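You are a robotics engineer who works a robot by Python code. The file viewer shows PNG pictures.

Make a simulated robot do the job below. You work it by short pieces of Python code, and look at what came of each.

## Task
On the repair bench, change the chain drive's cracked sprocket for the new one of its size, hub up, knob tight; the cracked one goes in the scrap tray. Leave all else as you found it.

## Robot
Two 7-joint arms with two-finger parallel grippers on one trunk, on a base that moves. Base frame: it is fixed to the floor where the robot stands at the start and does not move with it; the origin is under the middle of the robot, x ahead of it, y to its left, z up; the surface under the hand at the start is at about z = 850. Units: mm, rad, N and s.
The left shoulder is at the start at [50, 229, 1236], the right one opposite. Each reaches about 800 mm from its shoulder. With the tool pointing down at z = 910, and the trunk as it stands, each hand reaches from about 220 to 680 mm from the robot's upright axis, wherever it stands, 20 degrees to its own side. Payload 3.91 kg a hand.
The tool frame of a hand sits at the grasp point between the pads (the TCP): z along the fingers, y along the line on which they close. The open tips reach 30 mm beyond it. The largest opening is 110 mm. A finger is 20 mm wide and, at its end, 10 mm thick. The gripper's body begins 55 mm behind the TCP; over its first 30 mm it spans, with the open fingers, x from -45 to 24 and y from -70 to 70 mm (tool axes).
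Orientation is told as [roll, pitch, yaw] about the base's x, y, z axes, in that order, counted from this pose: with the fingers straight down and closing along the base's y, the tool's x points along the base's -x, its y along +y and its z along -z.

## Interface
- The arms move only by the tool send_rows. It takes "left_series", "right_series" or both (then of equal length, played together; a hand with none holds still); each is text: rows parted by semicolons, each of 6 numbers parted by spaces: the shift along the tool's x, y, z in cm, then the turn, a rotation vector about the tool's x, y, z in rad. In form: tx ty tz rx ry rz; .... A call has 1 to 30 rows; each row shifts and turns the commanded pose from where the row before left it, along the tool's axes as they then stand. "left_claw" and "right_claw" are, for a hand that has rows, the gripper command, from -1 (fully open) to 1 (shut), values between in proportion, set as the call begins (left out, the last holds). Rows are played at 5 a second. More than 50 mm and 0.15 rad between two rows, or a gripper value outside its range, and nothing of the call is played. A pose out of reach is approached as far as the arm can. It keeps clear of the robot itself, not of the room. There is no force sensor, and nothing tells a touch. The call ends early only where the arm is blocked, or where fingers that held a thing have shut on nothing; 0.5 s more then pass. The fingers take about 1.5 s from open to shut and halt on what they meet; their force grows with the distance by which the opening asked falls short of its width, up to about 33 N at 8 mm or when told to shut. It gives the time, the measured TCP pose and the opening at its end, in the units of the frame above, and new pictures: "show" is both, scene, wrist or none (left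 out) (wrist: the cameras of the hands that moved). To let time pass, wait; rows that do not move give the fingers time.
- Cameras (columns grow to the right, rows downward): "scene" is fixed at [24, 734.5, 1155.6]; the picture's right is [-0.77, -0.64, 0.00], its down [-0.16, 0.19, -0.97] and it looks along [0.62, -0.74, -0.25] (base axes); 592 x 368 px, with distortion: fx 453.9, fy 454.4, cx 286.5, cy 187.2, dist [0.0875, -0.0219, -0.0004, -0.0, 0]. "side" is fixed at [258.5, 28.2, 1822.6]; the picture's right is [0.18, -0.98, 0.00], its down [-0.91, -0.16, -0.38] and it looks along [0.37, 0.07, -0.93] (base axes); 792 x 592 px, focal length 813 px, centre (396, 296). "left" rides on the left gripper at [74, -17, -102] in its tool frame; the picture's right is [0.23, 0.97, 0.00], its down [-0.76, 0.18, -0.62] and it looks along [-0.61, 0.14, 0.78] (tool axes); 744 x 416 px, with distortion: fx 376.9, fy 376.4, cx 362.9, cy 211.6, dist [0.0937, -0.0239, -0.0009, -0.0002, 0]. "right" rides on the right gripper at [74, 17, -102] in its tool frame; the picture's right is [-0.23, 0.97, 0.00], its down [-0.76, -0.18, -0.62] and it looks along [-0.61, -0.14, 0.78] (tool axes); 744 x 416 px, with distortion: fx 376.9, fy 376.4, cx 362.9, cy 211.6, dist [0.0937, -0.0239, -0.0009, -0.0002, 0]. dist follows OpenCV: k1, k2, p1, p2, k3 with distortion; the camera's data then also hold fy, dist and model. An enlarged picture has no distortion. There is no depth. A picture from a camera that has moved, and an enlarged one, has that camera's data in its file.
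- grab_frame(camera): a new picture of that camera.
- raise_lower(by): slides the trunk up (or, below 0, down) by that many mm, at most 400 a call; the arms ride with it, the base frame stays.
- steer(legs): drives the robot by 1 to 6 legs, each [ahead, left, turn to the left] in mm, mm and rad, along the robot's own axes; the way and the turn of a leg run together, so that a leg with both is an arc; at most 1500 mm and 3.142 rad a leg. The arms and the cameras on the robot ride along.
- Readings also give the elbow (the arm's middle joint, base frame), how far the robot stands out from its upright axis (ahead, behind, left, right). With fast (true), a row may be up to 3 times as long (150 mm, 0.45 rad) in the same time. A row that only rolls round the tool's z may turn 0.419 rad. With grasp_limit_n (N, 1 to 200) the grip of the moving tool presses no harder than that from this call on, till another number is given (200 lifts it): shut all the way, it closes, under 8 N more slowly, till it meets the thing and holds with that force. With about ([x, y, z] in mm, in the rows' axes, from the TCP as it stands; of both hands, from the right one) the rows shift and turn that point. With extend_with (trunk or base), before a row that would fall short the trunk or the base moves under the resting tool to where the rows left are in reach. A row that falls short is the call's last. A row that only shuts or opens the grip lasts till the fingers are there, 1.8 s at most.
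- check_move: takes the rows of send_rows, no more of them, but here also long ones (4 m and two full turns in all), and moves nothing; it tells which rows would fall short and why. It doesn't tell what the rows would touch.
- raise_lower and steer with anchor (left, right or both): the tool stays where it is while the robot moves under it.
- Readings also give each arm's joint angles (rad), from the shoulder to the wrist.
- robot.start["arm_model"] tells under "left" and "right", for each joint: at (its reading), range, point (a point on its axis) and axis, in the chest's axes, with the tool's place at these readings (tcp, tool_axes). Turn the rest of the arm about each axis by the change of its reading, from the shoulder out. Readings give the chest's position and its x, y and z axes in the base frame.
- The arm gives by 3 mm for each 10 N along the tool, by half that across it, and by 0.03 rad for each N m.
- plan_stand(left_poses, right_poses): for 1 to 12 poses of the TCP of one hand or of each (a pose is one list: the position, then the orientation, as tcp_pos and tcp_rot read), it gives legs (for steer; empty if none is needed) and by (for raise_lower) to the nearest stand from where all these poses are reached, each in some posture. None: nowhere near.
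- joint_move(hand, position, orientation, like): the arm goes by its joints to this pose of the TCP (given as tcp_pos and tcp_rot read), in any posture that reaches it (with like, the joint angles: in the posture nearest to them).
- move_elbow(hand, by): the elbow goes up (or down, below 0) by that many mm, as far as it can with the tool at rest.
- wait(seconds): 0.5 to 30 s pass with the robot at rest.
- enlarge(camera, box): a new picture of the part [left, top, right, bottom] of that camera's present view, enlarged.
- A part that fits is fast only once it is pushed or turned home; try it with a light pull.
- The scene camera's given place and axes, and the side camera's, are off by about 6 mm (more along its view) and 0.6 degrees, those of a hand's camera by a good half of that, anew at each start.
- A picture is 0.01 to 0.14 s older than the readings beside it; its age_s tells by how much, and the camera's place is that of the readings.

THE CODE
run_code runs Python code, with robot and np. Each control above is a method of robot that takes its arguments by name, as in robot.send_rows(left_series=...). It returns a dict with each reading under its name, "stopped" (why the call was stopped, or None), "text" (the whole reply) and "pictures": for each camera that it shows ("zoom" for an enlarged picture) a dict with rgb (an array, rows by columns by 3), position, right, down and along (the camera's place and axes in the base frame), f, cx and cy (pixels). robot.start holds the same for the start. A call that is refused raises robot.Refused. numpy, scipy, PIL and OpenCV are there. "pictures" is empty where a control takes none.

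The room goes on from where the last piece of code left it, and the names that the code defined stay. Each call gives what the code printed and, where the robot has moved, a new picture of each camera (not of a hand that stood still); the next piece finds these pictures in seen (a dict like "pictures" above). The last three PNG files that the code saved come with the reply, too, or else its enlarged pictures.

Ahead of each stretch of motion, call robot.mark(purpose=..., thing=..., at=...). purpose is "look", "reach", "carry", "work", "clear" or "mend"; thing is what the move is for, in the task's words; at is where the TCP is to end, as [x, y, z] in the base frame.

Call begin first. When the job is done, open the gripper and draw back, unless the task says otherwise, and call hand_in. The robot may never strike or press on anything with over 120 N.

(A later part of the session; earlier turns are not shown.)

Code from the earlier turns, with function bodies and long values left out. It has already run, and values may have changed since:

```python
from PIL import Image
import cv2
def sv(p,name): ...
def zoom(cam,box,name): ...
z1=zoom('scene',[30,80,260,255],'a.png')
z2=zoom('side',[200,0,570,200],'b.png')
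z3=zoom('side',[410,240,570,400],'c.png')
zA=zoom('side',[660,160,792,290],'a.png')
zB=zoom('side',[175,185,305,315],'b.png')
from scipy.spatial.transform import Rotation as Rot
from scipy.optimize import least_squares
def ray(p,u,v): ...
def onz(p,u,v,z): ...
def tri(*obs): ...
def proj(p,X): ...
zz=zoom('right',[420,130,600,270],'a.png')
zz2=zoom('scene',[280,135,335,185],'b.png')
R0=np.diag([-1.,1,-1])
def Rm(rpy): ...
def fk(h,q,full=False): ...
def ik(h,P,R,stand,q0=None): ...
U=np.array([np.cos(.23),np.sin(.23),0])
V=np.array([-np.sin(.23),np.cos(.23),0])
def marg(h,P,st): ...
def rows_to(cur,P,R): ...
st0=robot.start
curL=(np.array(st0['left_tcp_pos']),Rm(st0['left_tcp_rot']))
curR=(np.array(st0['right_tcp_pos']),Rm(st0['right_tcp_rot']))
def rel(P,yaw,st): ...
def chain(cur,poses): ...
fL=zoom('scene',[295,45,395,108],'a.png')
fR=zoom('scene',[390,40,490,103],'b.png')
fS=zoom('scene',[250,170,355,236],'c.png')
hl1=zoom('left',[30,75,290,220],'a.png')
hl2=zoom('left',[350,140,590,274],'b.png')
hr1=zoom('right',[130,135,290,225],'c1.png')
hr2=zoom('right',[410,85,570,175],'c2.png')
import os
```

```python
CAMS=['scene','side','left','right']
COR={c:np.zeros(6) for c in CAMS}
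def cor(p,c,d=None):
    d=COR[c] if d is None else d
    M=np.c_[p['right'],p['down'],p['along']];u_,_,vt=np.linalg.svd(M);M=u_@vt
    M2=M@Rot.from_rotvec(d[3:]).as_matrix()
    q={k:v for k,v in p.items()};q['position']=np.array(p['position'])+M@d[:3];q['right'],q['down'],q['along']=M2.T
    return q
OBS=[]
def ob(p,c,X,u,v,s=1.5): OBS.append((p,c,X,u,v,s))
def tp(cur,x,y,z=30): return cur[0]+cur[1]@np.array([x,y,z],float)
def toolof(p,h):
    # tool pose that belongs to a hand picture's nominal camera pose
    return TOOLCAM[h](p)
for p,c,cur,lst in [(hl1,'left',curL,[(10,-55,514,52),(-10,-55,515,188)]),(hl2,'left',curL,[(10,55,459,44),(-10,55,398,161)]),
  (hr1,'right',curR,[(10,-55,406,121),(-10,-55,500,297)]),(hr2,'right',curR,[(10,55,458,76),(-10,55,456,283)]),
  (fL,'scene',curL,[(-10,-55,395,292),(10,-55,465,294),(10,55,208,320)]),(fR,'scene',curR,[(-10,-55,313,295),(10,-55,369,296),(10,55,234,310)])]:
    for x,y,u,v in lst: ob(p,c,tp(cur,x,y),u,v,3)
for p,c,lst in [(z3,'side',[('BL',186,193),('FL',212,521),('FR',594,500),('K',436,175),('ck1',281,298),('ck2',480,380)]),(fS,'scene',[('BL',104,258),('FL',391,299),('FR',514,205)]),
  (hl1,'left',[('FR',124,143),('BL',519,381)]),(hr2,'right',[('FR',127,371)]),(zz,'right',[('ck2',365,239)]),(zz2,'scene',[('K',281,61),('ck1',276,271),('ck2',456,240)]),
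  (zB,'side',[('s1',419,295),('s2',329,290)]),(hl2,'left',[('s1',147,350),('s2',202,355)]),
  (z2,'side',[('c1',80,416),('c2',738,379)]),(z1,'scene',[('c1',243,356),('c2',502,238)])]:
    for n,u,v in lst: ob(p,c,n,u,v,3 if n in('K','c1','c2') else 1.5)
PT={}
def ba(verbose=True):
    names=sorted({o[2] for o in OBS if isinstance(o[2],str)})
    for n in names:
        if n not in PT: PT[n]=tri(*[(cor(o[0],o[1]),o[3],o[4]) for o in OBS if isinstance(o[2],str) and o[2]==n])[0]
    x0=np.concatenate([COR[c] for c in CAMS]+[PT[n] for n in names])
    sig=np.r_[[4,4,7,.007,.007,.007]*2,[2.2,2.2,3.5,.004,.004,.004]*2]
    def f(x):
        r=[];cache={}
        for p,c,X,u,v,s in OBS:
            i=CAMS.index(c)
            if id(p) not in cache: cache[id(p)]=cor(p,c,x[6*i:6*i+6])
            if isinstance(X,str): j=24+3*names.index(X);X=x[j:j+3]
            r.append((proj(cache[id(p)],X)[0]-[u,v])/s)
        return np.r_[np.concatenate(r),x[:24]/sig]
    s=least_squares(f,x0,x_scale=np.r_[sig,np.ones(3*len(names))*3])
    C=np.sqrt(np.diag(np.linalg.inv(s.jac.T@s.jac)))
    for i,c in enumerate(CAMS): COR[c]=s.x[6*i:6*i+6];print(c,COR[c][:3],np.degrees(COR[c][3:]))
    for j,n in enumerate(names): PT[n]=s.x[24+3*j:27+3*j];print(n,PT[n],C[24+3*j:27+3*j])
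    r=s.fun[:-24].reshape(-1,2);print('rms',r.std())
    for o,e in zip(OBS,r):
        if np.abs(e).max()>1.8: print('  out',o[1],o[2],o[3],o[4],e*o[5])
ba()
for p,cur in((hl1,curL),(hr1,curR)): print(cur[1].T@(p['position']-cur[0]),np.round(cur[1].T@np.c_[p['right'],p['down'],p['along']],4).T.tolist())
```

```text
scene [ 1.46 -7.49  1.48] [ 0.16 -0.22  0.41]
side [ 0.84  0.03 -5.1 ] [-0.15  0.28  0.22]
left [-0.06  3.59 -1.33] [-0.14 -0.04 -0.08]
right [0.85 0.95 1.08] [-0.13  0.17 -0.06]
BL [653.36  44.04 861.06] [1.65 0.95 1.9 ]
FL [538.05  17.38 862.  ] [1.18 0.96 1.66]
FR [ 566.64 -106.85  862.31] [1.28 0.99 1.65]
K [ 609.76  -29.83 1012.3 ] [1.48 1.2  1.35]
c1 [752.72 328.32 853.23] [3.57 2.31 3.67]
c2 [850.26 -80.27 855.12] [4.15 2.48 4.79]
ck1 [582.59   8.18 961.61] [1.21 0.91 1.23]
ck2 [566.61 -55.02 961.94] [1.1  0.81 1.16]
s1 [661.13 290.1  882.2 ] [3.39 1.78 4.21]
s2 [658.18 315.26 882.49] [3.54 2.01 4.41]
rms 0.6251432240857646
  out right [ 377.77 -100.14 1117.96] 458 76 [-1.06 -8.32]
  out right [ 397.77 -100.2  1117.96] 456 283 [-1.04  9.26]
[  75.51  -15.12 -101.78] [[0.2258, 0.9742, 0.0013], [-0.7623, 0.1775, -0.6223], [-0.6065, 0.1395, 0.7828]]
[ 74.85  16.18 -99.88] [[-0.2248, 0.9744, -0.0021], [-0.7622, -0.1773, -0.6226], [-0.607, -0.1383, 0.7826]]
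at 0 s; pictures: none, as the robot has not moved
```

```python
robot.mark(purpose='reach',thing='knob of the chain drive',at=[610,-30,1022])
r=robot.steer(legs=[[188,5,0.256]]);print(r['text']);last=r
```

```text
clock: 1.4
left_tcp_pos: [508.4, 296.3, 1153.3]
left_tcp_rot: [-0.002, 0.004, 0.258]
left_opening: 110.1
left_joint angles: [1.789, 0.852, -1.449, 2.058, 1.838, -1.752, 1.241]
left_elbow: [325.6, 533.1, 1285.5]
right_tcp_pos: [602.4, -21.9, 1144.9]
right_tcp_rot: [0.0, 0.007, 0.254]
right_opening: 110.0
right_joint angles: [1.539, 0.73, -1.19, 2.012, -1.431, 1.904, -1.836]
right_elbow: [576.3, -302.0, 1235.9]
trunk travel left (down, up): [-456.0, 47.0]
robot x, y, heading: [186.2, 28.7, 0.257]
stands out: [435.0, 295.0, 512.0, 488.0]
chest position: [188.4, 29.7, 1235.2]
chest axes: [[0.9673, 0.2538, -0.003], [-0.2538, 0.9673, -0.0006], [0.0027, 0.0013, 1.0]]
at 1 s; pictures: scene, right, left, side
```

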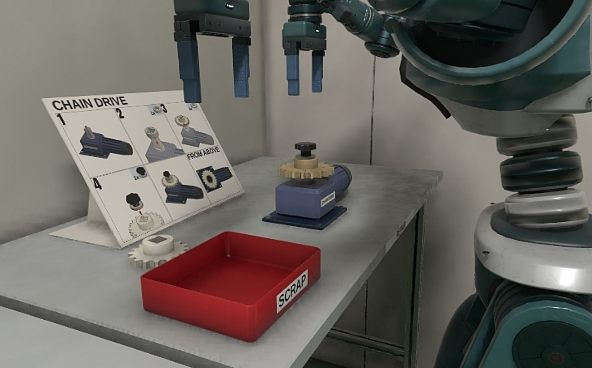

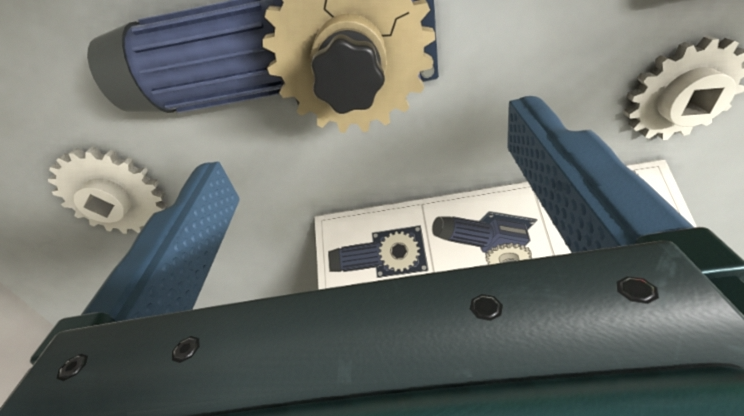

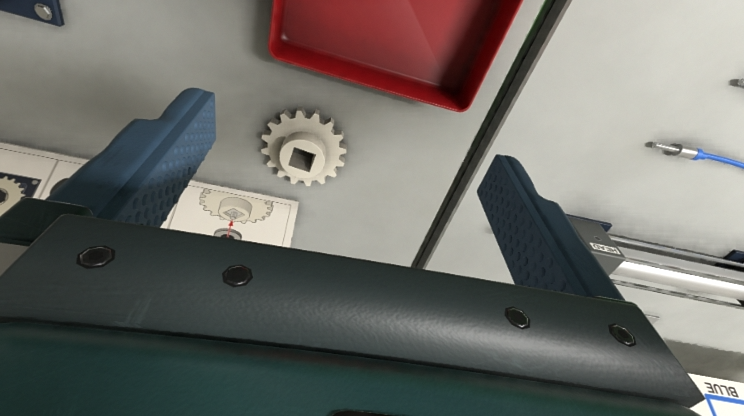

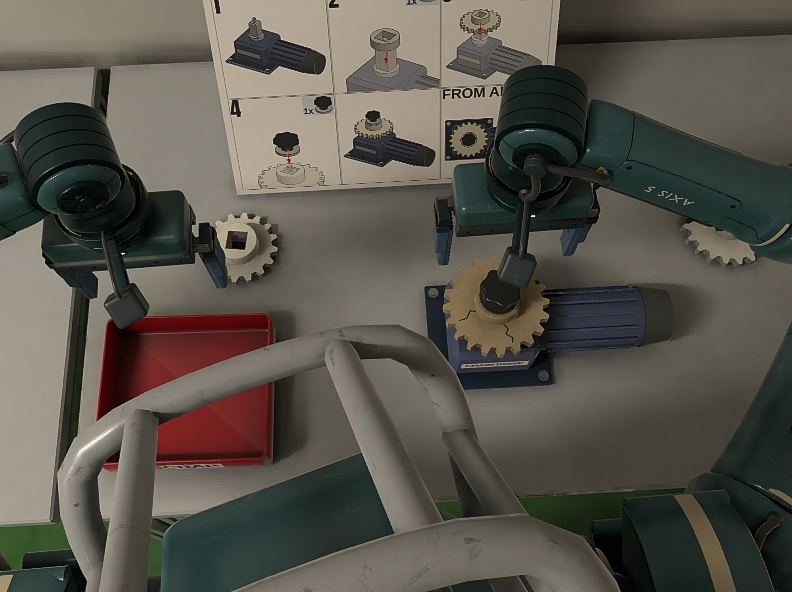

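```python
def zm(cam,box): return robot.enlarge(camera=cam,box=box)['pictures']['zoom']
def stack(name,*ps):
    w=max(p['rgb'].shape[1] for p in ps)
    Image.fromarray(np.vstack([np.pad(p['rgb'],((0,0),(0,w-p['rgb'].shape[1]),(0,0))) for p in ps])).save(name)
def pose(r,h): return np.array(r[h+'_tcp_pos'],float),Rm(r[h+'_tcp_rot'])
cL1=pose(last,'left');cR1=pose(last,'right')
r1=zm('right',[240,0,490,140]);r2=zm('right',[20,140,195,238]);r3=zm('right',[560,35,744,140])
l1=zm('left',[220,100,380,190]);l2=zm('left',[0,0,130,72])
s1=zm('side',[425,170,605,280]);s2=zm('side',[50,200,250,320])
c1_=zm('scene',[255,45,355,108]);c2_=zm('scene',[165,50,265,113])
stack('a.png',r1,r2,r3);stack('b.png',s1,s2);stack('c.png',l1,c1_,c2_)
for p,cur in((l1,cL1),(r1,cR1),(seen['left'],cL1),(seen['right'],cR1)): print(cur[1].T@(p['position']-cur[0]),np.round(cur[1].T@np.c_[p['right'],p['down'],p['along']],4).T.tolist())
for p,c,cur in ((s1,'side',cR1),(s2,'side',cL1),(c1_,'scene',cR1),(c2_,'scene',cL1)):
    print(c,proj(cor(p,c),[tp(cur,x,y) for y in (55,-55) for x in (10,-10)]).round().tolist())
```

```text
[  73.32  -15.09 -100.68] [[0.2276, 0.9737, -0.0013], [-0.762, 0.1772, -0.6228], [-0.6063, 0.1427, 0.7824]]
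[ 74.5   17.4  -99.98] [[-0.2261, 0.9741, 0.0002], [-0.7606, -0.1765, -0.6247], [-0.6086, -0.1415, 0.7809]]
[  73.32  -15.09 -100.68] [[0.2276, 0.9737, -0.0013], [-0.762, 0.1772, -0.6228], [-0.6063, 0.1427, 0.7824]]
[ 74.5   17.4  -99.98] [[-0.2261, 0.9741, 0.0002], [-0.7606, -0.1765, -0.6247], [-0.6086, -0.1415, 0.7809]]
side [[106.0, 475.0], [96.0, 392.0], [606.0, 438.0], [591.0, 356.0]]
side [[184.0, 453.0], [189.0, 375.0], [654.0, 415.0], [654.0, 338.0]]
scene [[267.0, 296.0], [211.0, 296.0], [390.0, 281.0], [338.0, 280.0]]
scene [[226.0, 309.0], [150.0, 307.0], [483.0, 279.0], [414.0, 278.0]]
at 1 s; pictures: a.png, b.png, c.png
```

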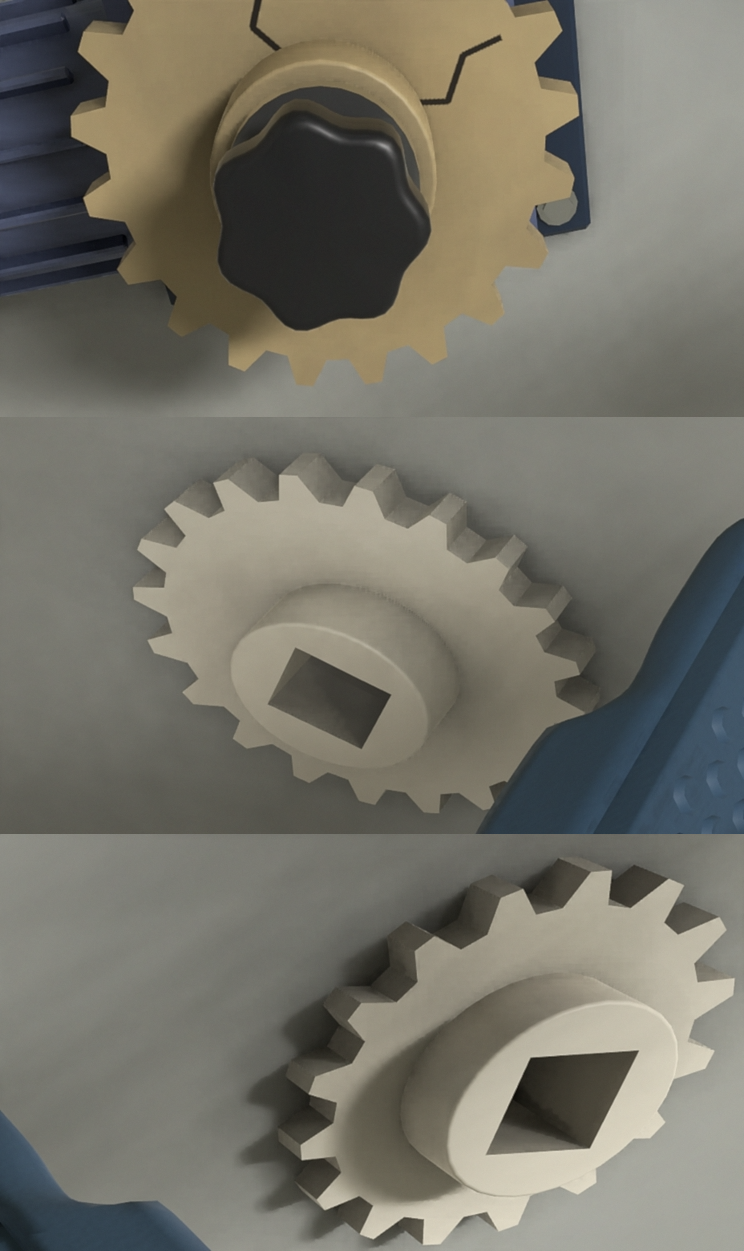

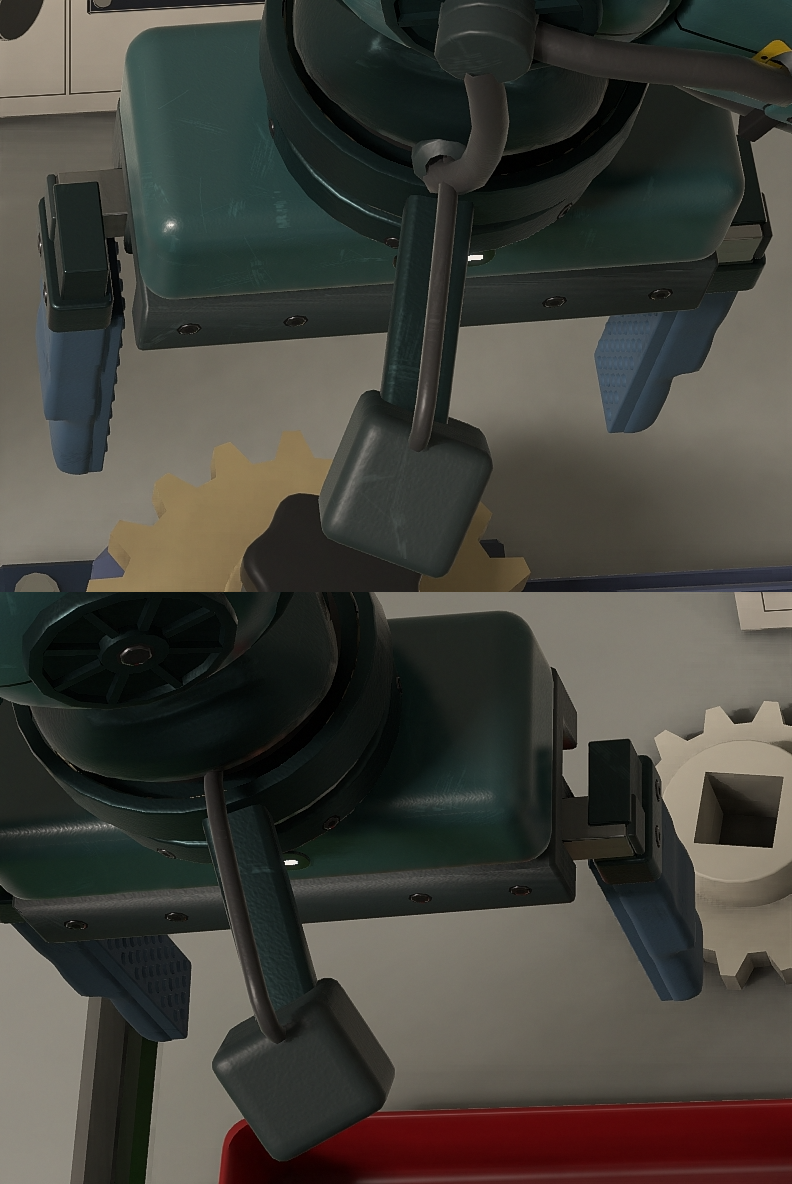

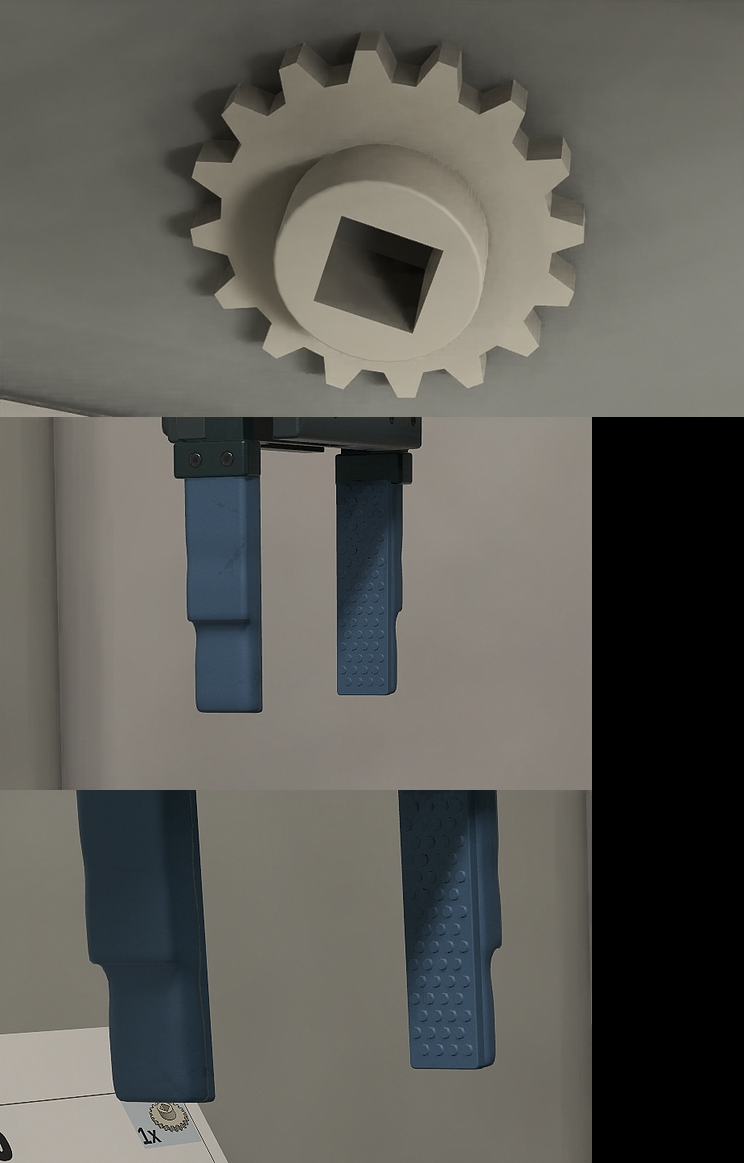

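```python
OBS[:]=[o for o in OBS if isinstance(o[2],str)]
W=9.3
for p,c,cur,lst in [(hl1,'left',curL,[(W,-55,514,52),(-W,-55,515,188)]),(hl2,'left',curL,[(W,55,459,44),(-W,55,398,161)]),
  (hr1,'right',curR,[(W,-55,406,121),(-W,-55,500,297)]),(hr2,'right',curR,[(W,55,458,76),(-W,55,456,283)]),
  (fL,'scene',curL,[(-W,-55,395,292),(W,-55,465,294),(W,55,208,320)]),(fR,'scene',curR,[(-W,-55,313,295),(W,-55,369,296),(W,55,234,310)]),
  (s1,'side',cR1,[(W,55,103,471),(W,-55,608,433),(-W,-55,594,357)]),(s2,'side',cL1,[(W,55,187,447),(-W,55,191,372),(W,-55,659,408)]),
  (c1_,'scene',cR1,[(W,55,263,295),(W,-55,387,278),(-W,-55,338,277)]),(c2_,'scene',cL1,[(W,55,217,310),(W,-55,477,279),(-W,-55,411,278)])]:
    for x,y,u,v in lst: ob(p,c,tp(cur,x,y),u,v,5)
for p,c,s,lst in [(r1,'right',4,[('ck1',501,38),('ck1b',464,55),('ck1c',448,101),('ck2d',253,27),('K',320,221)]),
 (z3,'side',1.5,[('ck1b',310,290),('ck1c',323,262),('ck2d',464,327)]),
 (r2,'right',4,[('n3',296,648-417),('n4',391,695-417),('n1',362,748-417),('n2',268,704-417)]),
 (zA,'side',1.5,[('n1',521,195),('n2',592,255),('n3',535,308),('n4',465,249)]),
 (r3,'right',5,[('s1',531,1058-834),('s2',639,1051-834),('s3',591,1148-834),('s4',486,1154-834)]),
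 (l1,'left',5,[('s1',342,216),('s2',443,251),('s3',413,333),('s4',314,300)]),
 (zB,'side',1.5,[('s3',343,208),('s4',432,213)])]:
    for n,u,v in lst: ob(p,c,n,u,v,s)
ba()
def circ(P):
    P=np.array(P)[:,:2];s=np.linalg.lstsq(np.c_[2*P,np.ones(len(P))],(P**2).sum(1),rcond=None)[0];c=s[:2];R=np.sqrt(s[2]+c@c)
    return c,round(R,2),round((np.linalg.norm(P-c,axis=1)-R).std(),2)
def phase(P,c,n):
    a=np.arctan2(np.array(P)[:,1]-c[1],np.array(P)[:,0]-c[0]);return np.degrees(np.angle(np.exp(1j*n*a).mean())/n)
Told=[(403,58),(457,63),(514,84),(563,121),(598,170),(615,226),(612,284),(588,338),(550,380),(497,409),(436,421),(375,416),(318,393),(270,354),(238,305),(223,250),(229,193),(252,141),(292,99),(343,70)]
P=[onz(cor(z3,'side'),u,v,PT['ck1'][2]) for u,v in Told];c=circ(P);print('old side',c,phase(P,c[0],20))
P=[onz(cor(r1,'right'),u,v,PT['ck1'][2]) for u,v in [(79,45),(71,125),(86,205),(122,276),(175,331),(237,368),(306,385),(374,381),(440,360),(499,319),(545,260),(573,188),(578,108),(559,28)]];c=circ(P);print('old hand',c,phase(P,c[0],20))
P=[onz(cor(r1,'right'),u,v,PT['K'][2]-2) for u,v in [(296,112),(388,135),(430,228),(388,311),(299,329),(223,272),(220,175)]];c=circ(P);print('knob hand',c,phase(P,c[0],7))
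P=[onz(cor(z3,'side'),u,v,PT['K'][2]-2) for u,v in [(404,112),(467,110),(513,157),(503,215),(446,244),(382,226),(361,165)]];c=circ(P);print('knob side',c,phase(P,c[0],7))
def hz(p,u,v,xy):
    o,d=ray(p,u,v);t=(np.array(xy)-o[:2])@d[:2]/(d[:2]@d[:2]);return o+t*d
cc=PT['K'][:2]
for n,uv in [('knob top L',(201,65)),('knob bot L',(201,101)),('knob top R',(360,67)),('knob bot R',(360,103)),('washer top L',(207,150)),('washer top R',(360,152)),('hub top L',(193,168)),('hub top R',(374,171)),('hub bot L',(194,237)),('plate top L',(74,238)),('plate bot L',(75,280)),('spacer bot',(201,327))]:
    print(n,hz(cor(zz2,'scene'),*uv,cc))
```

```text
scene [ 1.61 -8.69  2.76] [ 0.06 -0.21  0.43]
side [ 1.79  0.54 -6.36] [-0.15  0.18  0.18]
left [-0.34  4.07 -1.54] [ 0.06  0.07 -0.19]
right [0.93 1.2  1.32] [-0.05  0.17 -0.26]
BL [652.39  44.71 861.1 ] [0.9  0.73 1.2 ]
FL [537.27  17.97 862.09] [0.74 0.72 1.05]
FR [ 566.23 -106.69  861.81] [0.78 0.75 1.04]
K [ 608.8   -29.64 1011.87] [0.74 0.66 1.1 ]
c1 [751.11 328.98 854.28] [2.62 1.76 3.13]
c2 [849.65 -79.47 854.97] [3.47 2.23 4.43]
ck1 [582.07   8.63 961.42] [0.58 0.55 0.8 ]
ck1b [586.42   0.4  960.89] [1.69 0.57 4.88]
ck1c [596.6   -2.32 959.92] [2.06 0.58 5.69]
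ck2 [566.1  -54.78 961.52] [0.6  0.56 0.77]
ck2d [582.72 -47.72 960.18] [1.81 0.76 5.38]
n1 [ 840.08 -325.81  876.9 ] [2.83 2.34 4.06]
n2 [ 823.61 -346.17  877.39] [2.61 2.35 3.82]
n3 [ 803.47 -330.25  877.46] [2.52 2.26 3.84]
n4 [ 819.5  -310.17  876.98] [2.75 2.26 4.1 ]
s1 [661.44 291.83 879.61] [1.14 0.81 1.92]
s2 [658.62 317.18 879.64] [1.15 0.86 1.95]
s3 [684.22 319.91 879.72] [1.34 1.04 2.44]
s4 [687.26 294.65 879.18] [1.35 0.98 2.44]
rms 0.38315661500442366
old side (array([609.63, -30.56]), np.float64(60.53), np.float64(0.39)) -4.910326939078027
old hand (array([609.96, -30.34]), np.float64(60.42), np.float64(0.21)) -4.979155777355227
knob hand (array([610.26, -29.92]), np.float64(22.82), np.float64(0.13)) -11.830752092351476
knob side (array([609.99, -30.3 ]), np.float64(22.71), np.float64(0.55)) -13.250196712772302
knob top L [ 627.02  -14.93 1011.03]
knob bot L [ 627.05  -14.91 1000.7 ]
knob top R [ 591.32  -42.44 1010.38]
knob bot R [ 591.26  -42.49 1000.07]
washer top L [625.78 -15.98 986.54]
washer top R [591.16 -42.55 985.94]
hub top L [628.85 -13.38 981.35]
hub top R [587.84 -44.85 980.47]
hub bot L [628.69 -13.51 961.19]
plate top L [654.08   9.87 961.53]
plate bot L [653.99   9.78 949.18]
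spacer bot [627.23 -14.76 934.57]
at 1 s; pictures: none, as the robot has not moved
```

```python
AX=np.array([609.9,-30.3])
def claw(mm): return float(np.clip(1-mm/55.,-1,1))
def Rz(a): return Rot.from_euler('z',a).as_matrix()
def yawof(R): M=R@R0;return np.arctan2(M[1,0],M[0,0])
def ease(n,k=0.25):
    t=(np.arange(n)+.5)/n;v=np.minimum(1,np.minimum(t,1-t)/k+0.15);s=np.cumsum(v);return s/s[-1]
def path(cur,pts,dyaw,n,k=0.25,smooth=3,ywin=(0,1),Rend=None):
    p0,r0=cur;Pn=np.array([p0]+[np.array(p,float) for p in pts])
    for _ in range(smooth if len(Pn)>2 else 0):
        Q=[Pn[0]]
        for i in range(1,len(Pn)-1):
            for j in (i-1,i+1):
                d=Pn[j]-Pn[i];L=np.linalg.norm(d);Q.append(Pn[i]+d*min(.25,25/max(L,1e-6)))
        Pn=np.array(Q+[Pn[-1]])
    s=np.r_[0,np.cumsum(np.linalg.norm(np.diff(Pn,axis=0),axis=1)+1e-9)];s/=s[-1]
    y0=yawof(r0);Rl=Rm([0,0,y0]);tilt0=Rot.from_matrix(r0@Rl.T).as_rotvec();tilt1=np.zeros(3) if Rend is None else np.array(Rend)
    out=[]
    for t in ease(n,k):
        w=np.clip((t-ywin[0])/(ywin[1]-ywin[0]),0,1)
        out.append((np.array([np.interp(t,s,Pn[:,i]) for i in range(3)]),Rot.from_rotvec(tilt0*(1-w)+tilt1*w).as_matrix()@Rm([0,0,y0+dyaw*w])))
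    return out
def brief(r):
    print('t',r['clock'],'stopped',r['stopped'],'chest',r['chest position'])
    for h in('left','right'): print(' ',h,r[h+'_tcp_pos'],np.array(r[h+'_tcp_rot']).tolist(),r[h+'_opening'],r[h+'_joint angles'])
def send(**kw):
    global last
    last=robot.send_rows(**kw);brief(last);return last
sl=chain(cL1,path(cL1,[[AX[0]-5,AX[1]+15,1095],[*AX,1058]],-3.576-0.258,29,k=0.1))
sr=chain(cR1,path(cR1,[[625,-290,1110]],0,12)+[path(cR1,[[625,-290,1110]],0,12)[-1]]*17)
print(np.abs(np.array([[float(x) for x in r.split()] for r in sl.split(';')])).max(0))
ck=robot.check_move(left_series=sl,right_series=sr)['text'];print(ck)
if 'every row' in ck:
    robot.mark(purpose='reach',thing='knob',at=[610,-30,1021])
    send(left_series=sl,right_series=sr,left_claw=claw(70),right_claw=claw(80))
```

```text
[1.34 1.32 1.17 0.   0.   0.14]
every row is in reach
t 7.6 stopped None chest [186.4, 28.5, 1235.6]
  left [608.1, -30.2, 1059.2] [-0.004, 0.002, 2.706] 70.0 [1.562, -0.255, -1.513, 1.225, 1.539, -1.625, -2.356]
  right [622.6, -290.2, 1110.7] [0.0, -0.005, 0.253] 79.8 [1.484, 1.566, -1.262, 2.04, -1.471, 1.765, -2.655]
at 8 s; pictures: scene, right, left, side
```

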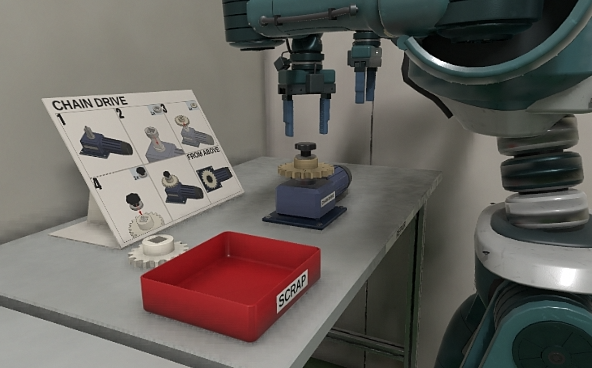

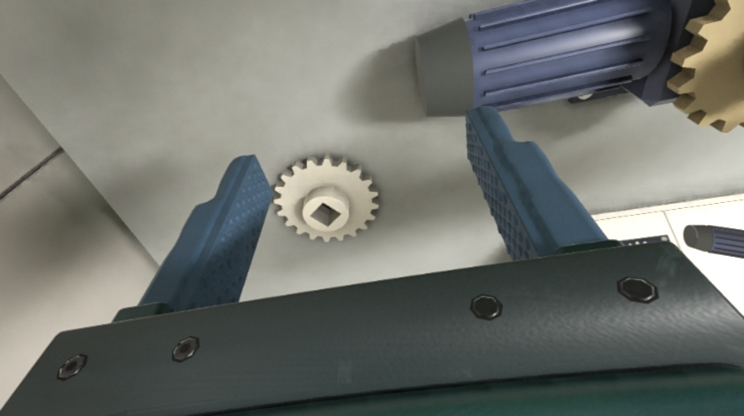

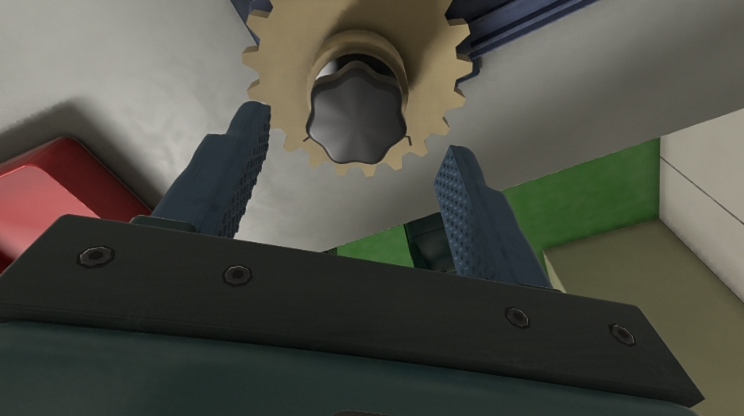

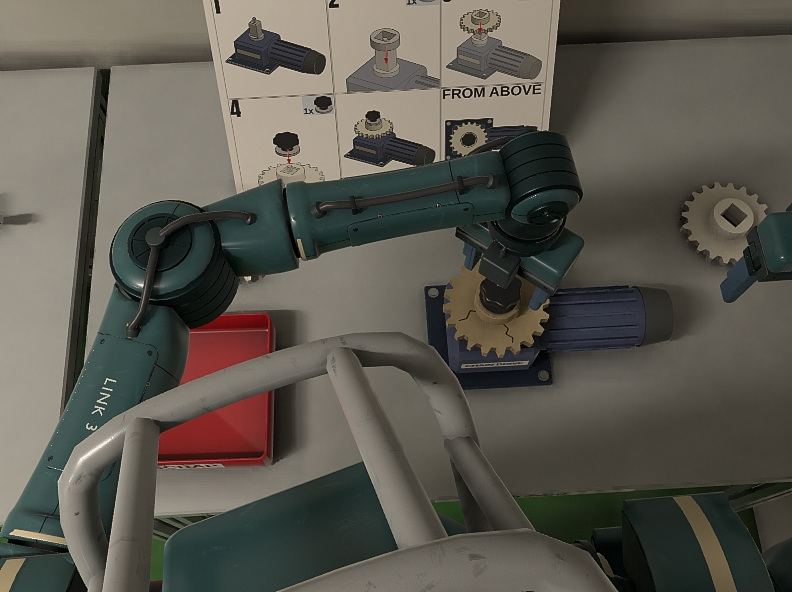

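```python
cL2=pose(last,'left');cR2=pose(last,'right')
l3=zm('left',[220,40,500,196]);c3=zm('scene',[265,110,355,175]);r4=zm('right',[245,152,410,244])
def over(p,c,pts,col=(255,0,0),img=None):
    im=p['rgb'].copy() if img is None else img
    for u,v in proj(cor(p,c),pts): cv2.circle(im,(int(round(u*8)),int(round(v*8))),12,col,-1,cv2.LINE_AA,3)
    return im
def ring(c,R,z,n=36,ph=0): a=np.radians(ph)+np.arange(n)*2*np.pi/n;return np.c_[c[0]+R*np.cos(a),c[1]+R*np.sin(a),np.full(n,z)]
pts=np.r_[ring(AX,22.8,1010,7,-12),ring(AX,60.5,961.4,20,-4.95),[tp(cL2,x,y) for x in (W,-W) for y in (35,-35)]]
Image.fromarray(over(l3,'left',pts)).save('a.png');Image.fromarray(over(c3,'scene',pts)).save('b.png')
Image.fromarray(over(r4,'right',[PT['n%d'%i] for i in (1,2,3,4)])).save('c.png')
for p,cur in((l3,cL2),(r4,cR2)): print(cur[1].T@(p['position']-cur[0]))
def fkw(r,h):
    P,R=fk(h,r[h+'_joint angles']);C=np.array(r['chest axes']).T;return np.array(r['chest position'])+C@P,Rot.from_matrix(C@R@R0).as_euler('xyz').round(4).tolist()
print(fkw(last,'left'),fkw(last,'right'))
```

```text
[  73.48  -17.86 -102.08]
[  74.37   17.19 -101.67]
(array([ 608.27,  -31.36, 1059.71]), [-0.0027, 0.0019, 2.7048]) (array([ 622.73, -291.09, 1110.89]), [0.0005, -0.004, 0.2535])
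at 8 s; pictures: a.png, b.png, c.png
```

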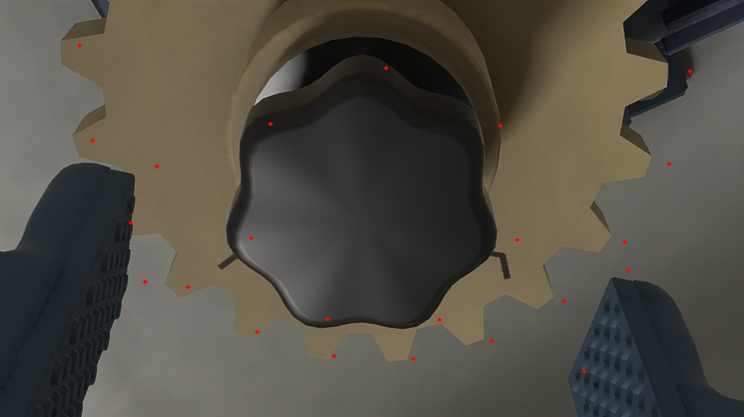

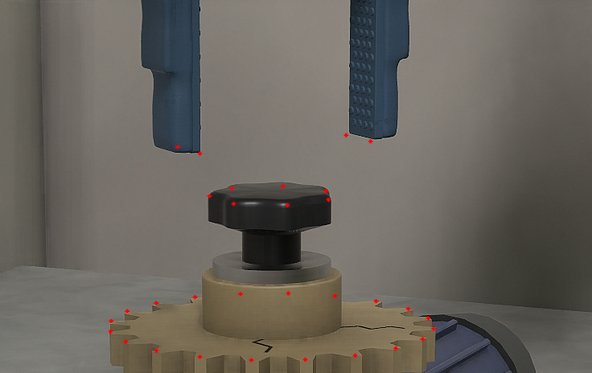

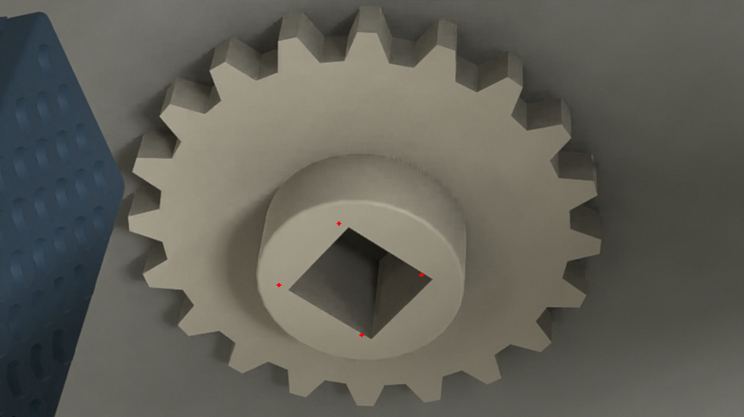

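```python
def ortho(M): u_,_,vt=np.linalg.svd(M);return u_@vt
MOUNT={'left':(np.array([74,-17,-102.]),ortho(np.array([[.2262,.9741,0],[-.7618,.1769,-.6232],[-.6071,.141,.782]]).T)),
       'right':(np.array([74,17,-102.]),ortho(np.array([[-.2262,.9741,0],[-.7618,-.1769,-.6232],[-.6071,-.141,.782]]).T))}
def best(r,h,p=None):
    P,R=pose(r,h);Pf,ef=fkw(r,h);Ps=[P,Pf];Rs=[R,Rm(ef)]
    if p is not None:
        Rc=ortho(np.c_[p['right'],p['down'],p['along']])@MOUNT[h][1].T;Rs.append(Rc)
    Rb=ortho(sum(Rs))
    if p is not None: Ps.append(np.array(p['position'])-Rb@MOUNT[h][0])
    return np.mean(Ps,0),Rb
def at(p,h,cur):
    q=dict(p);q['position']=cur[0]+cur[1]@MOUNT[h][0];q['right'],q['down'],q['along']=(cur[1]@MOUNT[h][1]).T;return q
def hc(p,h,cur): return cor(at(p,h,cur),h)
ST={'L0':best(st0,'left',hl1),'R0':best(st0,'right',hr1),'L1':best(r,'left',l1),'R1':best(r,'right',r1),'L2':best(last,'left',l3),'R2':best(last,'right',r4)}
PS={id(hl1):'L0',id(hl2):'L0',id(hr1):'R0',id(hr2):'R0',id(zz):'R0',id(r1):'R1',id(r2):'R1',id(r3):'R1',id(l1):'L1',id(l3):'L2',id(r4):'R2'}
OBS[:]=[(o[:5]+(min(o[5],2.) if o[2] not in('K','c1','c2') else 4,)) for o in OBS if isinstance(o[2],str)]
for p,c,s,lst in [(hl1,'left','L0',[(W,-55,514,52),(-W,-55,515,188)]),(hl2,'left','L0',[(W,55,459,44),(-W,55,398,161)]),
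  (hr1,'right','R0',[(W,-55,406,121),(-W,-55,500,297)]),(hr2,'right','R0',[(W,55,458,76),(-W,55,456,283)]),
  (fL,'scene','L0',[(-W,-55,395,292),(W,-55,465,294),(W,55,208,320)]),(fR,'scene','R0',[(-W,-55,313,295),(W,-55,369,296),(W,55,234,310)]),
  (s1,'side','R1',[(W,55,103,471),(W,-55,608,433),(-W,-55,594,357)]),(s2,'side','L1',[(W,55,187,447),(-W,55,191,372),(W,-55,659,408)]),
  (c1_,'scene','R1',[(W,55,263,295),(W,-55,387,278),(-W,-55,338,277)]),(c2_,'scene','L1',[(W,55,217,310),(W,-55,477,279),(-W,-55,411,278)]),
  (l3,'left','L2',[(W,35,612,277),(-W,35,568,380),(W,-35,135,173)]),(c3,'scene','L2',[(-W,-35,200,153),(W,35,349,135),(-W,35,373,140)])]:
    for x,y,u,v in lst: ob(p,c,(s,x,y,30),u,v,3)
for n,u,v in [('n3',348,227),('n4',432,279),('n1',371,339),('n2',289,290)]: ob(r4,'right',n,u,v,2)
for n,u,v in [('ck1',220,267),('ck2',507,279)]: ob(l3,'left',n,u,v,2)
STF={}
def ba():
    names=sorted({o[2] for o in OBS if isinstance(o[2],str)});sn=list(ST)
    for n in names:
        if n not in PT: PT[n]=tri(*[(cor(o[0],o[1]),o[3],o[4]) for o in OBS if isinstance(o[2],str) and o[2]==n])[0]
    sig=np.r_[[4,4,7,.007,.007,.007]*2,[2.2,2.2,3.5,.004,.004,.004]*2,[.6,.6,.6,.0015,.0015,.0015]*len(sn)];m=len(sig)
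    x0=np.concatenate([COR[c] for c in CAMS]+[np.zeros(6*len(sn))]+[PT[n] for n in names])
    def states(x): return {s:(ST[s][0]+x[24+6*i:27+6*i],Rot.from_rotvec(x[27+6*i:30+6*i]).as_matrix()@ST[s][1]) for i,s in enumerate(sn)}
    def f(x):
        r=[];cache={};sts=states(x)
        for p,c,X,u,v,s in OBS:
            i=CAMS.index(c)
            if id(p) not in cache: cache[id(p)]=cor(at(p,c,sts[PS[id(p)]]) if i>1 else p,c,x[6*i:6*i+6])
            if isinstance(X,str): j=m+3*names.index(X);X=x[j:j+3]
            else: X=tp(sts[X[0]],*X[1:])
            r.append((proj(cache[id(p)],X)[0]-[u,v])/s)
        return np.r_[np.concatenate(r),x[:m]/sig]
    s=least_squares(f,x0,x_scale=np.r_[sig,np.ones(3*len(names))*3],max_nfev=8)
    C=np.sqrt(np.diag(np.linalg.inv(s.jac.T@s.jac)))
    for i,c in enumerate(CAMS): COR[c]=s.x[6*i:6*i+6];print(c,COR[c][:3],np.degrees(COR[c][3:]))
    STF.update(states(s.x))
    for k in sn: print(k,STF[k][0],STF[k][0]-ST[k][0])
    for j,n in enumerate(names): PT[n]=s.x[m+3*j:m+3+3*j];print(n,PT[n],C[m+3*j:m+3+3*j])
    rr=s.fun[:-m].reshape(-1,2);print('rms',rr.std())
    for o,e in zip(OBS,rr):
        if np.abs(e).max()>1.8: print('  out',o[1],o[2],o[3],o[4],e*o[5])
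ba()
P=[onz(cor(z3,'side'),u,v,PT['ck1'][2]) for u,v in Told];c=circ(P);print('old side',c,phase(P,c[0],20))
pl=hc(l3,'left',STF['L2'])
P=[onz(pl,u,v,PT['K'][2]-2) for u,v in [(365,72),(470,118),(496,243),(420,323),(305,323),(228,243),(255,125)]];c=circ(P);print('knob hand',c,phase(P,c[0],7))
P=[onz(pl,u,v,PT['ck1'][2]) for u,v in [(62,52),(74,147),(171,290),(241,336),(318,358),(398,361),(474,343),(546,304),(607,244),(650,167)]];c=circ(P);print('teeth hand',c,phase(P,c[0],20))
```

```text
scene [ 2.42 -8.53  1.83] [ 0.04 -0.28  0.48]
side [ 2.82 -0.34 -4.47] [-0.22  0.07  0.21]
left [ 1.6   2.78 -1.35] [-0.04  0.05 -0.11]
right [-0.03 -0.84  2.54] [-0.09  0.32 -0.17]
L0 [ 377.04  177.51 1155.13] [-0.13  0.06 -0.34]
R0 [ 387.16 -154.6  1146.81] [0.17 0.65 0.09]
L1 [ 508.8   296.77 1152.94] [ 0.56 -0.3   0.12]
R1 [ 602.16  -21.3  1144.57] [-0.03  0.41  0.31]
L2 [ 607.81  -30.86 1059.21] [-0.31 -0.59 -0.19]
R2 [ 622.23 -290.54 1110.43] [-0.26 -0.08 -0.21]
BL [652.13  45.69 860.78] [0.81 0.65 1.06]
FL [537.12  18.88 861.66] [0.69 0.66 0.94]
FR [ 565.95 -105.41  861.42] [0.68 0.64 0.95]
K [ 608.35  -29.35 1011.29] [0.85 0.77 1.27]
c1 [750.83 329.71 853.95] [3.33 2.25 3.88]
c2 [848.8  -78.19 854.58] [4.39 2.74 5.67]
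ck1 [582.09   9.21 960.91] [0.45 0.45 0.65]
ck1b [586.2    1.12 960.47] [1.09 0.53 3.41]
ck1c [596.46  -1.63 959.18] [1.32 0.53 3.91]
ck2 [565.95 -53.61 961.  ] [0.47 0.46 0.64]
ck2d [581.78 -46.75 961.78] [1.13 0.62 3.72]
n1 [ 838.09 -323.55  877.73] [1.57 1.04 2.04]
n2 [ 821.7  -343.66  878.4 ] [1.55 1.07 2.08]
n3 [ 801.88 -328.13  877.96] [1.45 1.01 2.02]
n4 [ 817.49 -307.79  878.13] [1.46 0.98 1.97]
s1 [660.59 292.   880.58] [1.07 0.8  1.7 ]
s2 [657.87 317.33 880.64] [1.1  0.87 1.77]
s3 [683.23 319.98 880.77] [1.19 0.94 1.87]
s4 [686.09 294.59 880.37] [1.16 0.87 1.82]
rms 0.39988412797301937
old side (array([609.42, -29.7 ]), np.float64(60.4), np.float64(0.38)) -4.9162289912345924
knob hand (array([609.78, -30.33]), np.float64(22.89), np.float64(0.28)) -11.92717066827188
teeth hand (array([609.68, -30.  ]), np.float64(60.33), np.float64(0.17)) -4.927196359190095
at 8 s; pictures: none, as the robot has not moved
```

```python
AX=np.array([609.7,-29.9])
cur=STF['L2'];tgt=np.r_[AX,1021]+0.5*cur[1][:,1]
pp=path(cur,[tgt],0,5)
send(left_series=chain(cur,pp));CL=pp[-1]
send(left_series='0 0 0 0 0 0',left_claw=1)
KB=[280,125,335,175]
k0=zm('scene',KB);kl0=zm('left',[240,90,480,224]);ks0=zm('side',[432,245,564,360])
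sv(k0,'a.png');sv(kl0,'b.png');sv(ks0,'c.png');print(best(last,'left',kl0)[0])
```

```text
t 8.9 stopped None chest [186.4, 28.4, 1235.6]
  left [610.7, -29.6, 1021.4] [-0.004, 0.002, 2.708] 70.0 [1.496, -0.255, -1.564, 1.213, 1.489, -1.573, -2.365]
  right [622.6, -290.3, 1110.6] [0.002, -0.005, 0.253] 79.8 [1.484, 1.566, -1.262, 2.04, -1.471, 1.765, -2.655]
t 10.0 stopped None chest [186.4, 28.5, 1235.6]
  left [610.6, -29.8, 1021.2] [-0.004, 0.002, 2.708] 42.2 [1.494, -0.255, -1.564, 1.215, 1.487, -1.571, -2.363]
  right [622.6, -290.3, 1110.6] [0.0, -0.003, 0.253] 79.8 [1.484, 1.566, -1.262, 2.04, -1.471, 1.765, -2.655]
[ 610.07  -29.53 1021.37]
at 10 s; pictures: scene, left, side, a.png, b.png, c.png
```

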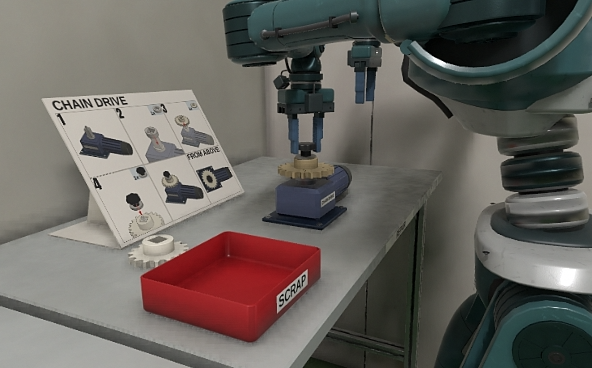

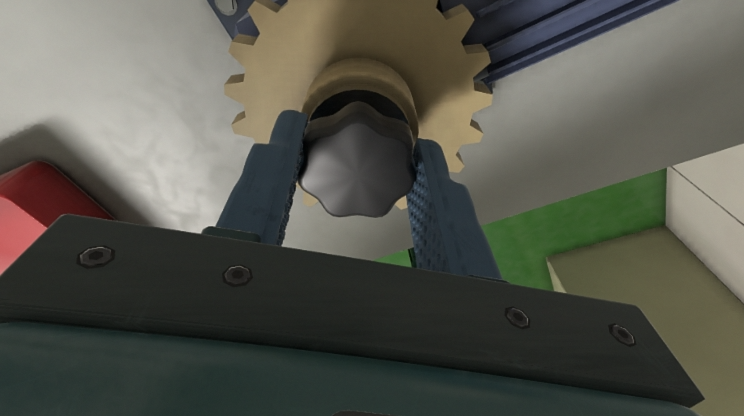

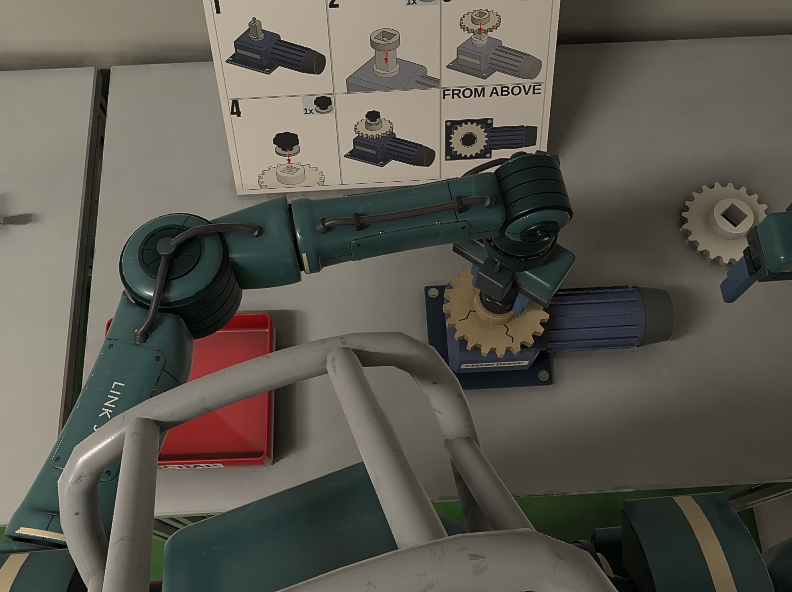

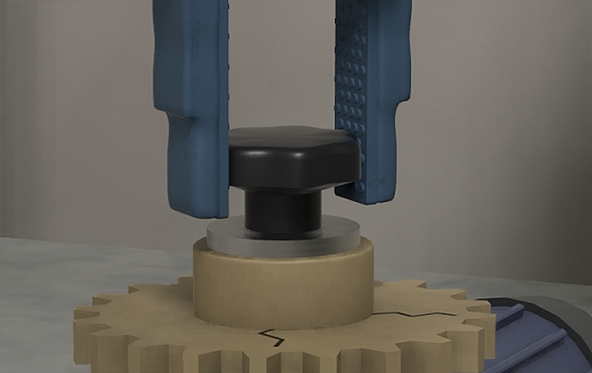

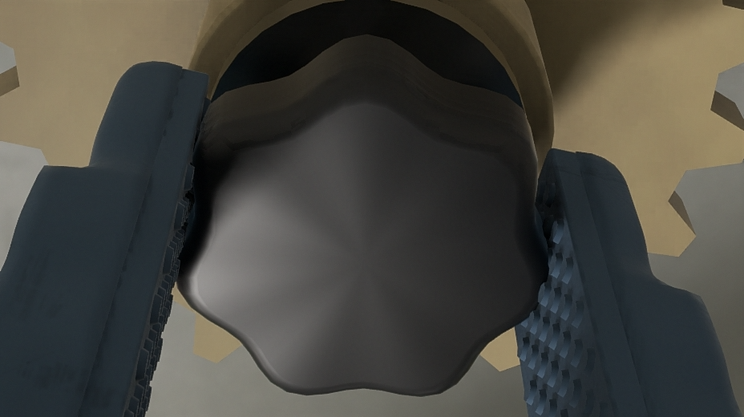

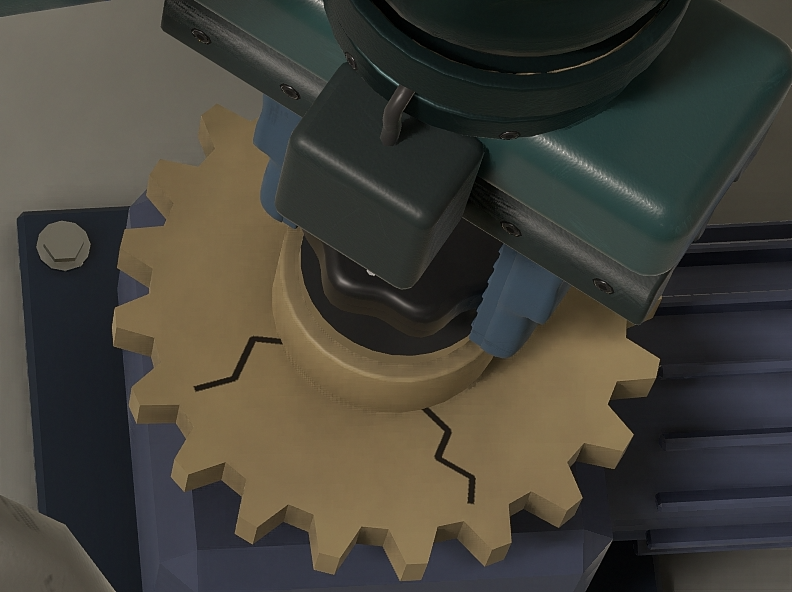

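```python
def turn(ang,rise,step=0.3,**kw):
    n=int(np.ceil(abs(ang)/step))+1;d=np.diff(np.r_[0,ease(n,0.15)])
    rows=';'.join('0 0 %.4f 0 0 %.4f'%(-rise*x/10,-ang*x) for x in d)
    return send(left_series=rows,**kw)
robot.mark(purpose='work',thing='knob (unscrew)',at=[610,-30,1023])
try: turn(np.pi,1.3)
except robot.Refused as e:
    print(e);turn(np.pi,1.3,step=0.125)
k1=zm('scene',KB);kl1=zm('left',[240,90,480,224])
stack('a.png',k0,k1);sv(kl1,'b.png');print(best(last,'left',kl1)[0])
```

```text
t 12.8 stopped None chest [186.5, 28.5, 1235.9]
  left [610.5, -29.5, 1021.7] [-0.003, 0.001, -0.436] 42.2 [1.433, -0.255, -1.489, 1.216, 1.407, -1.632, 0.768]
  right [622.7, -290.2, 1110.5] [0.0, -0.003, 0.253] 79.8 [1.484, 1.566, -1.262, 2.04, -1.471, 1.763, -2.655]
[ 609.97  -29.25 1021.95]
at 13 s; pictures: scene, left, side, a.png, b.png
```

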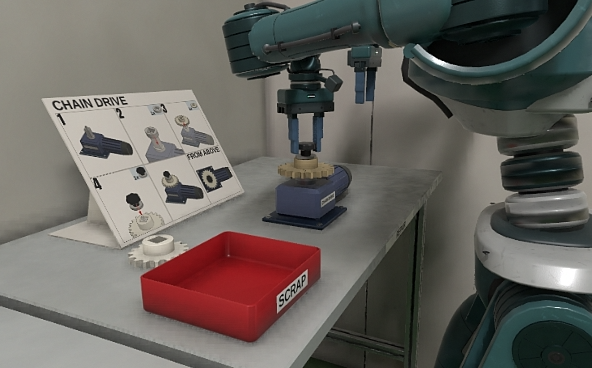

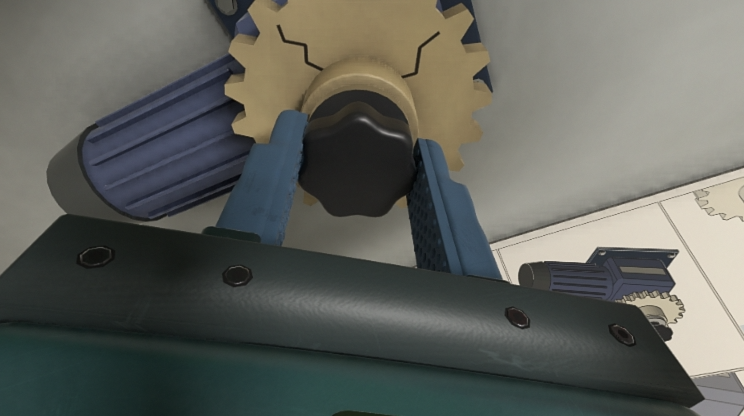

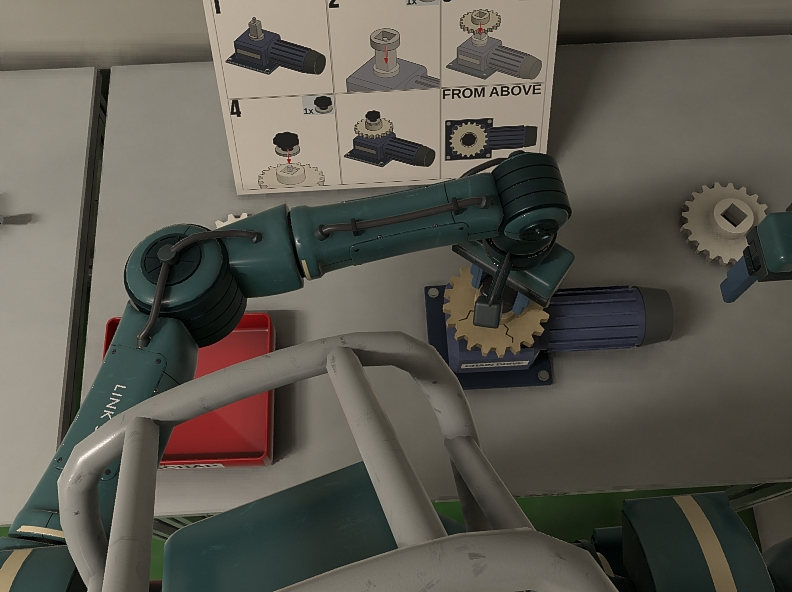

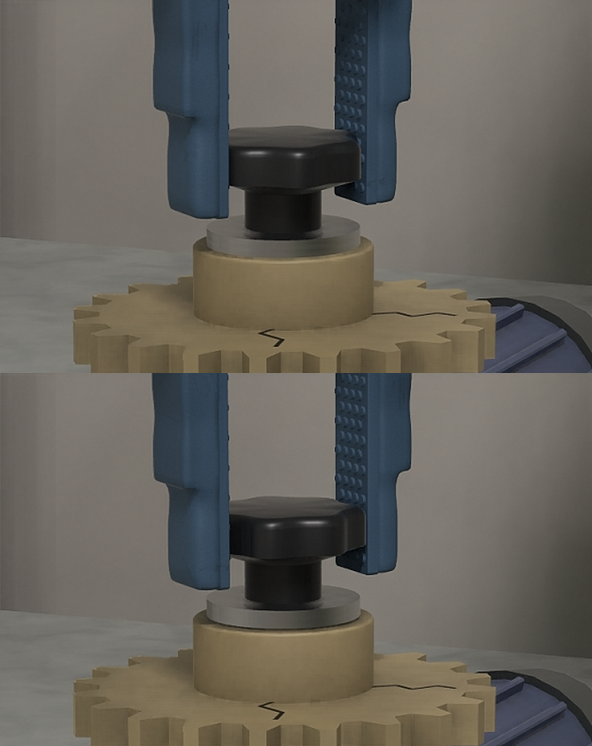

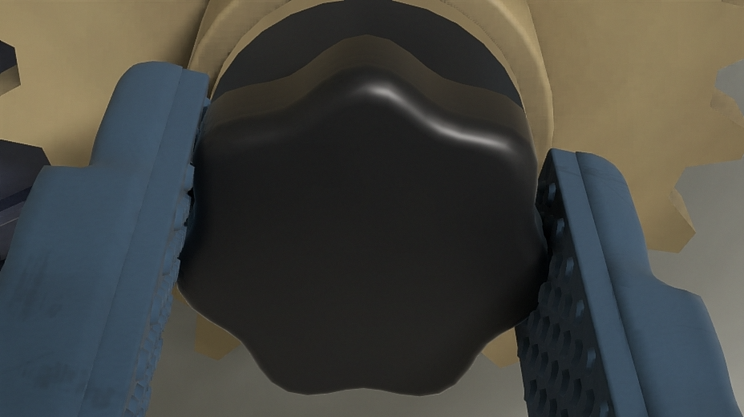

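```python
turn(2.08,2.0)
k2=zm('scene',KB);kl2=zm('left',[240,90,480,224])
stack('a.png',k1,k2);sv(kl2,'b.png');print(best(last,'left',kl2)[0])
```

```text
t 14.7 stopped None chest [186.5, 28.2, 1235.4]
  left [610.7, -30.0, 1022.2] [-0.003, 0.001, 1.65] 42.2 [1.372, -0.262, -1.414, 1.22, 1.312, -1.695, 2.845]
  right [622.7, -290.5, 1110.6] [0.002, -0.005, 0.253] 79.8 [1.485, 1.566, -1.262, 2.04, -1.47, 1.766, -2.655]
[ 610.52  -30.19 1022.65]
at 15 s; pictures: scene, left, side, a.png, b.png
```

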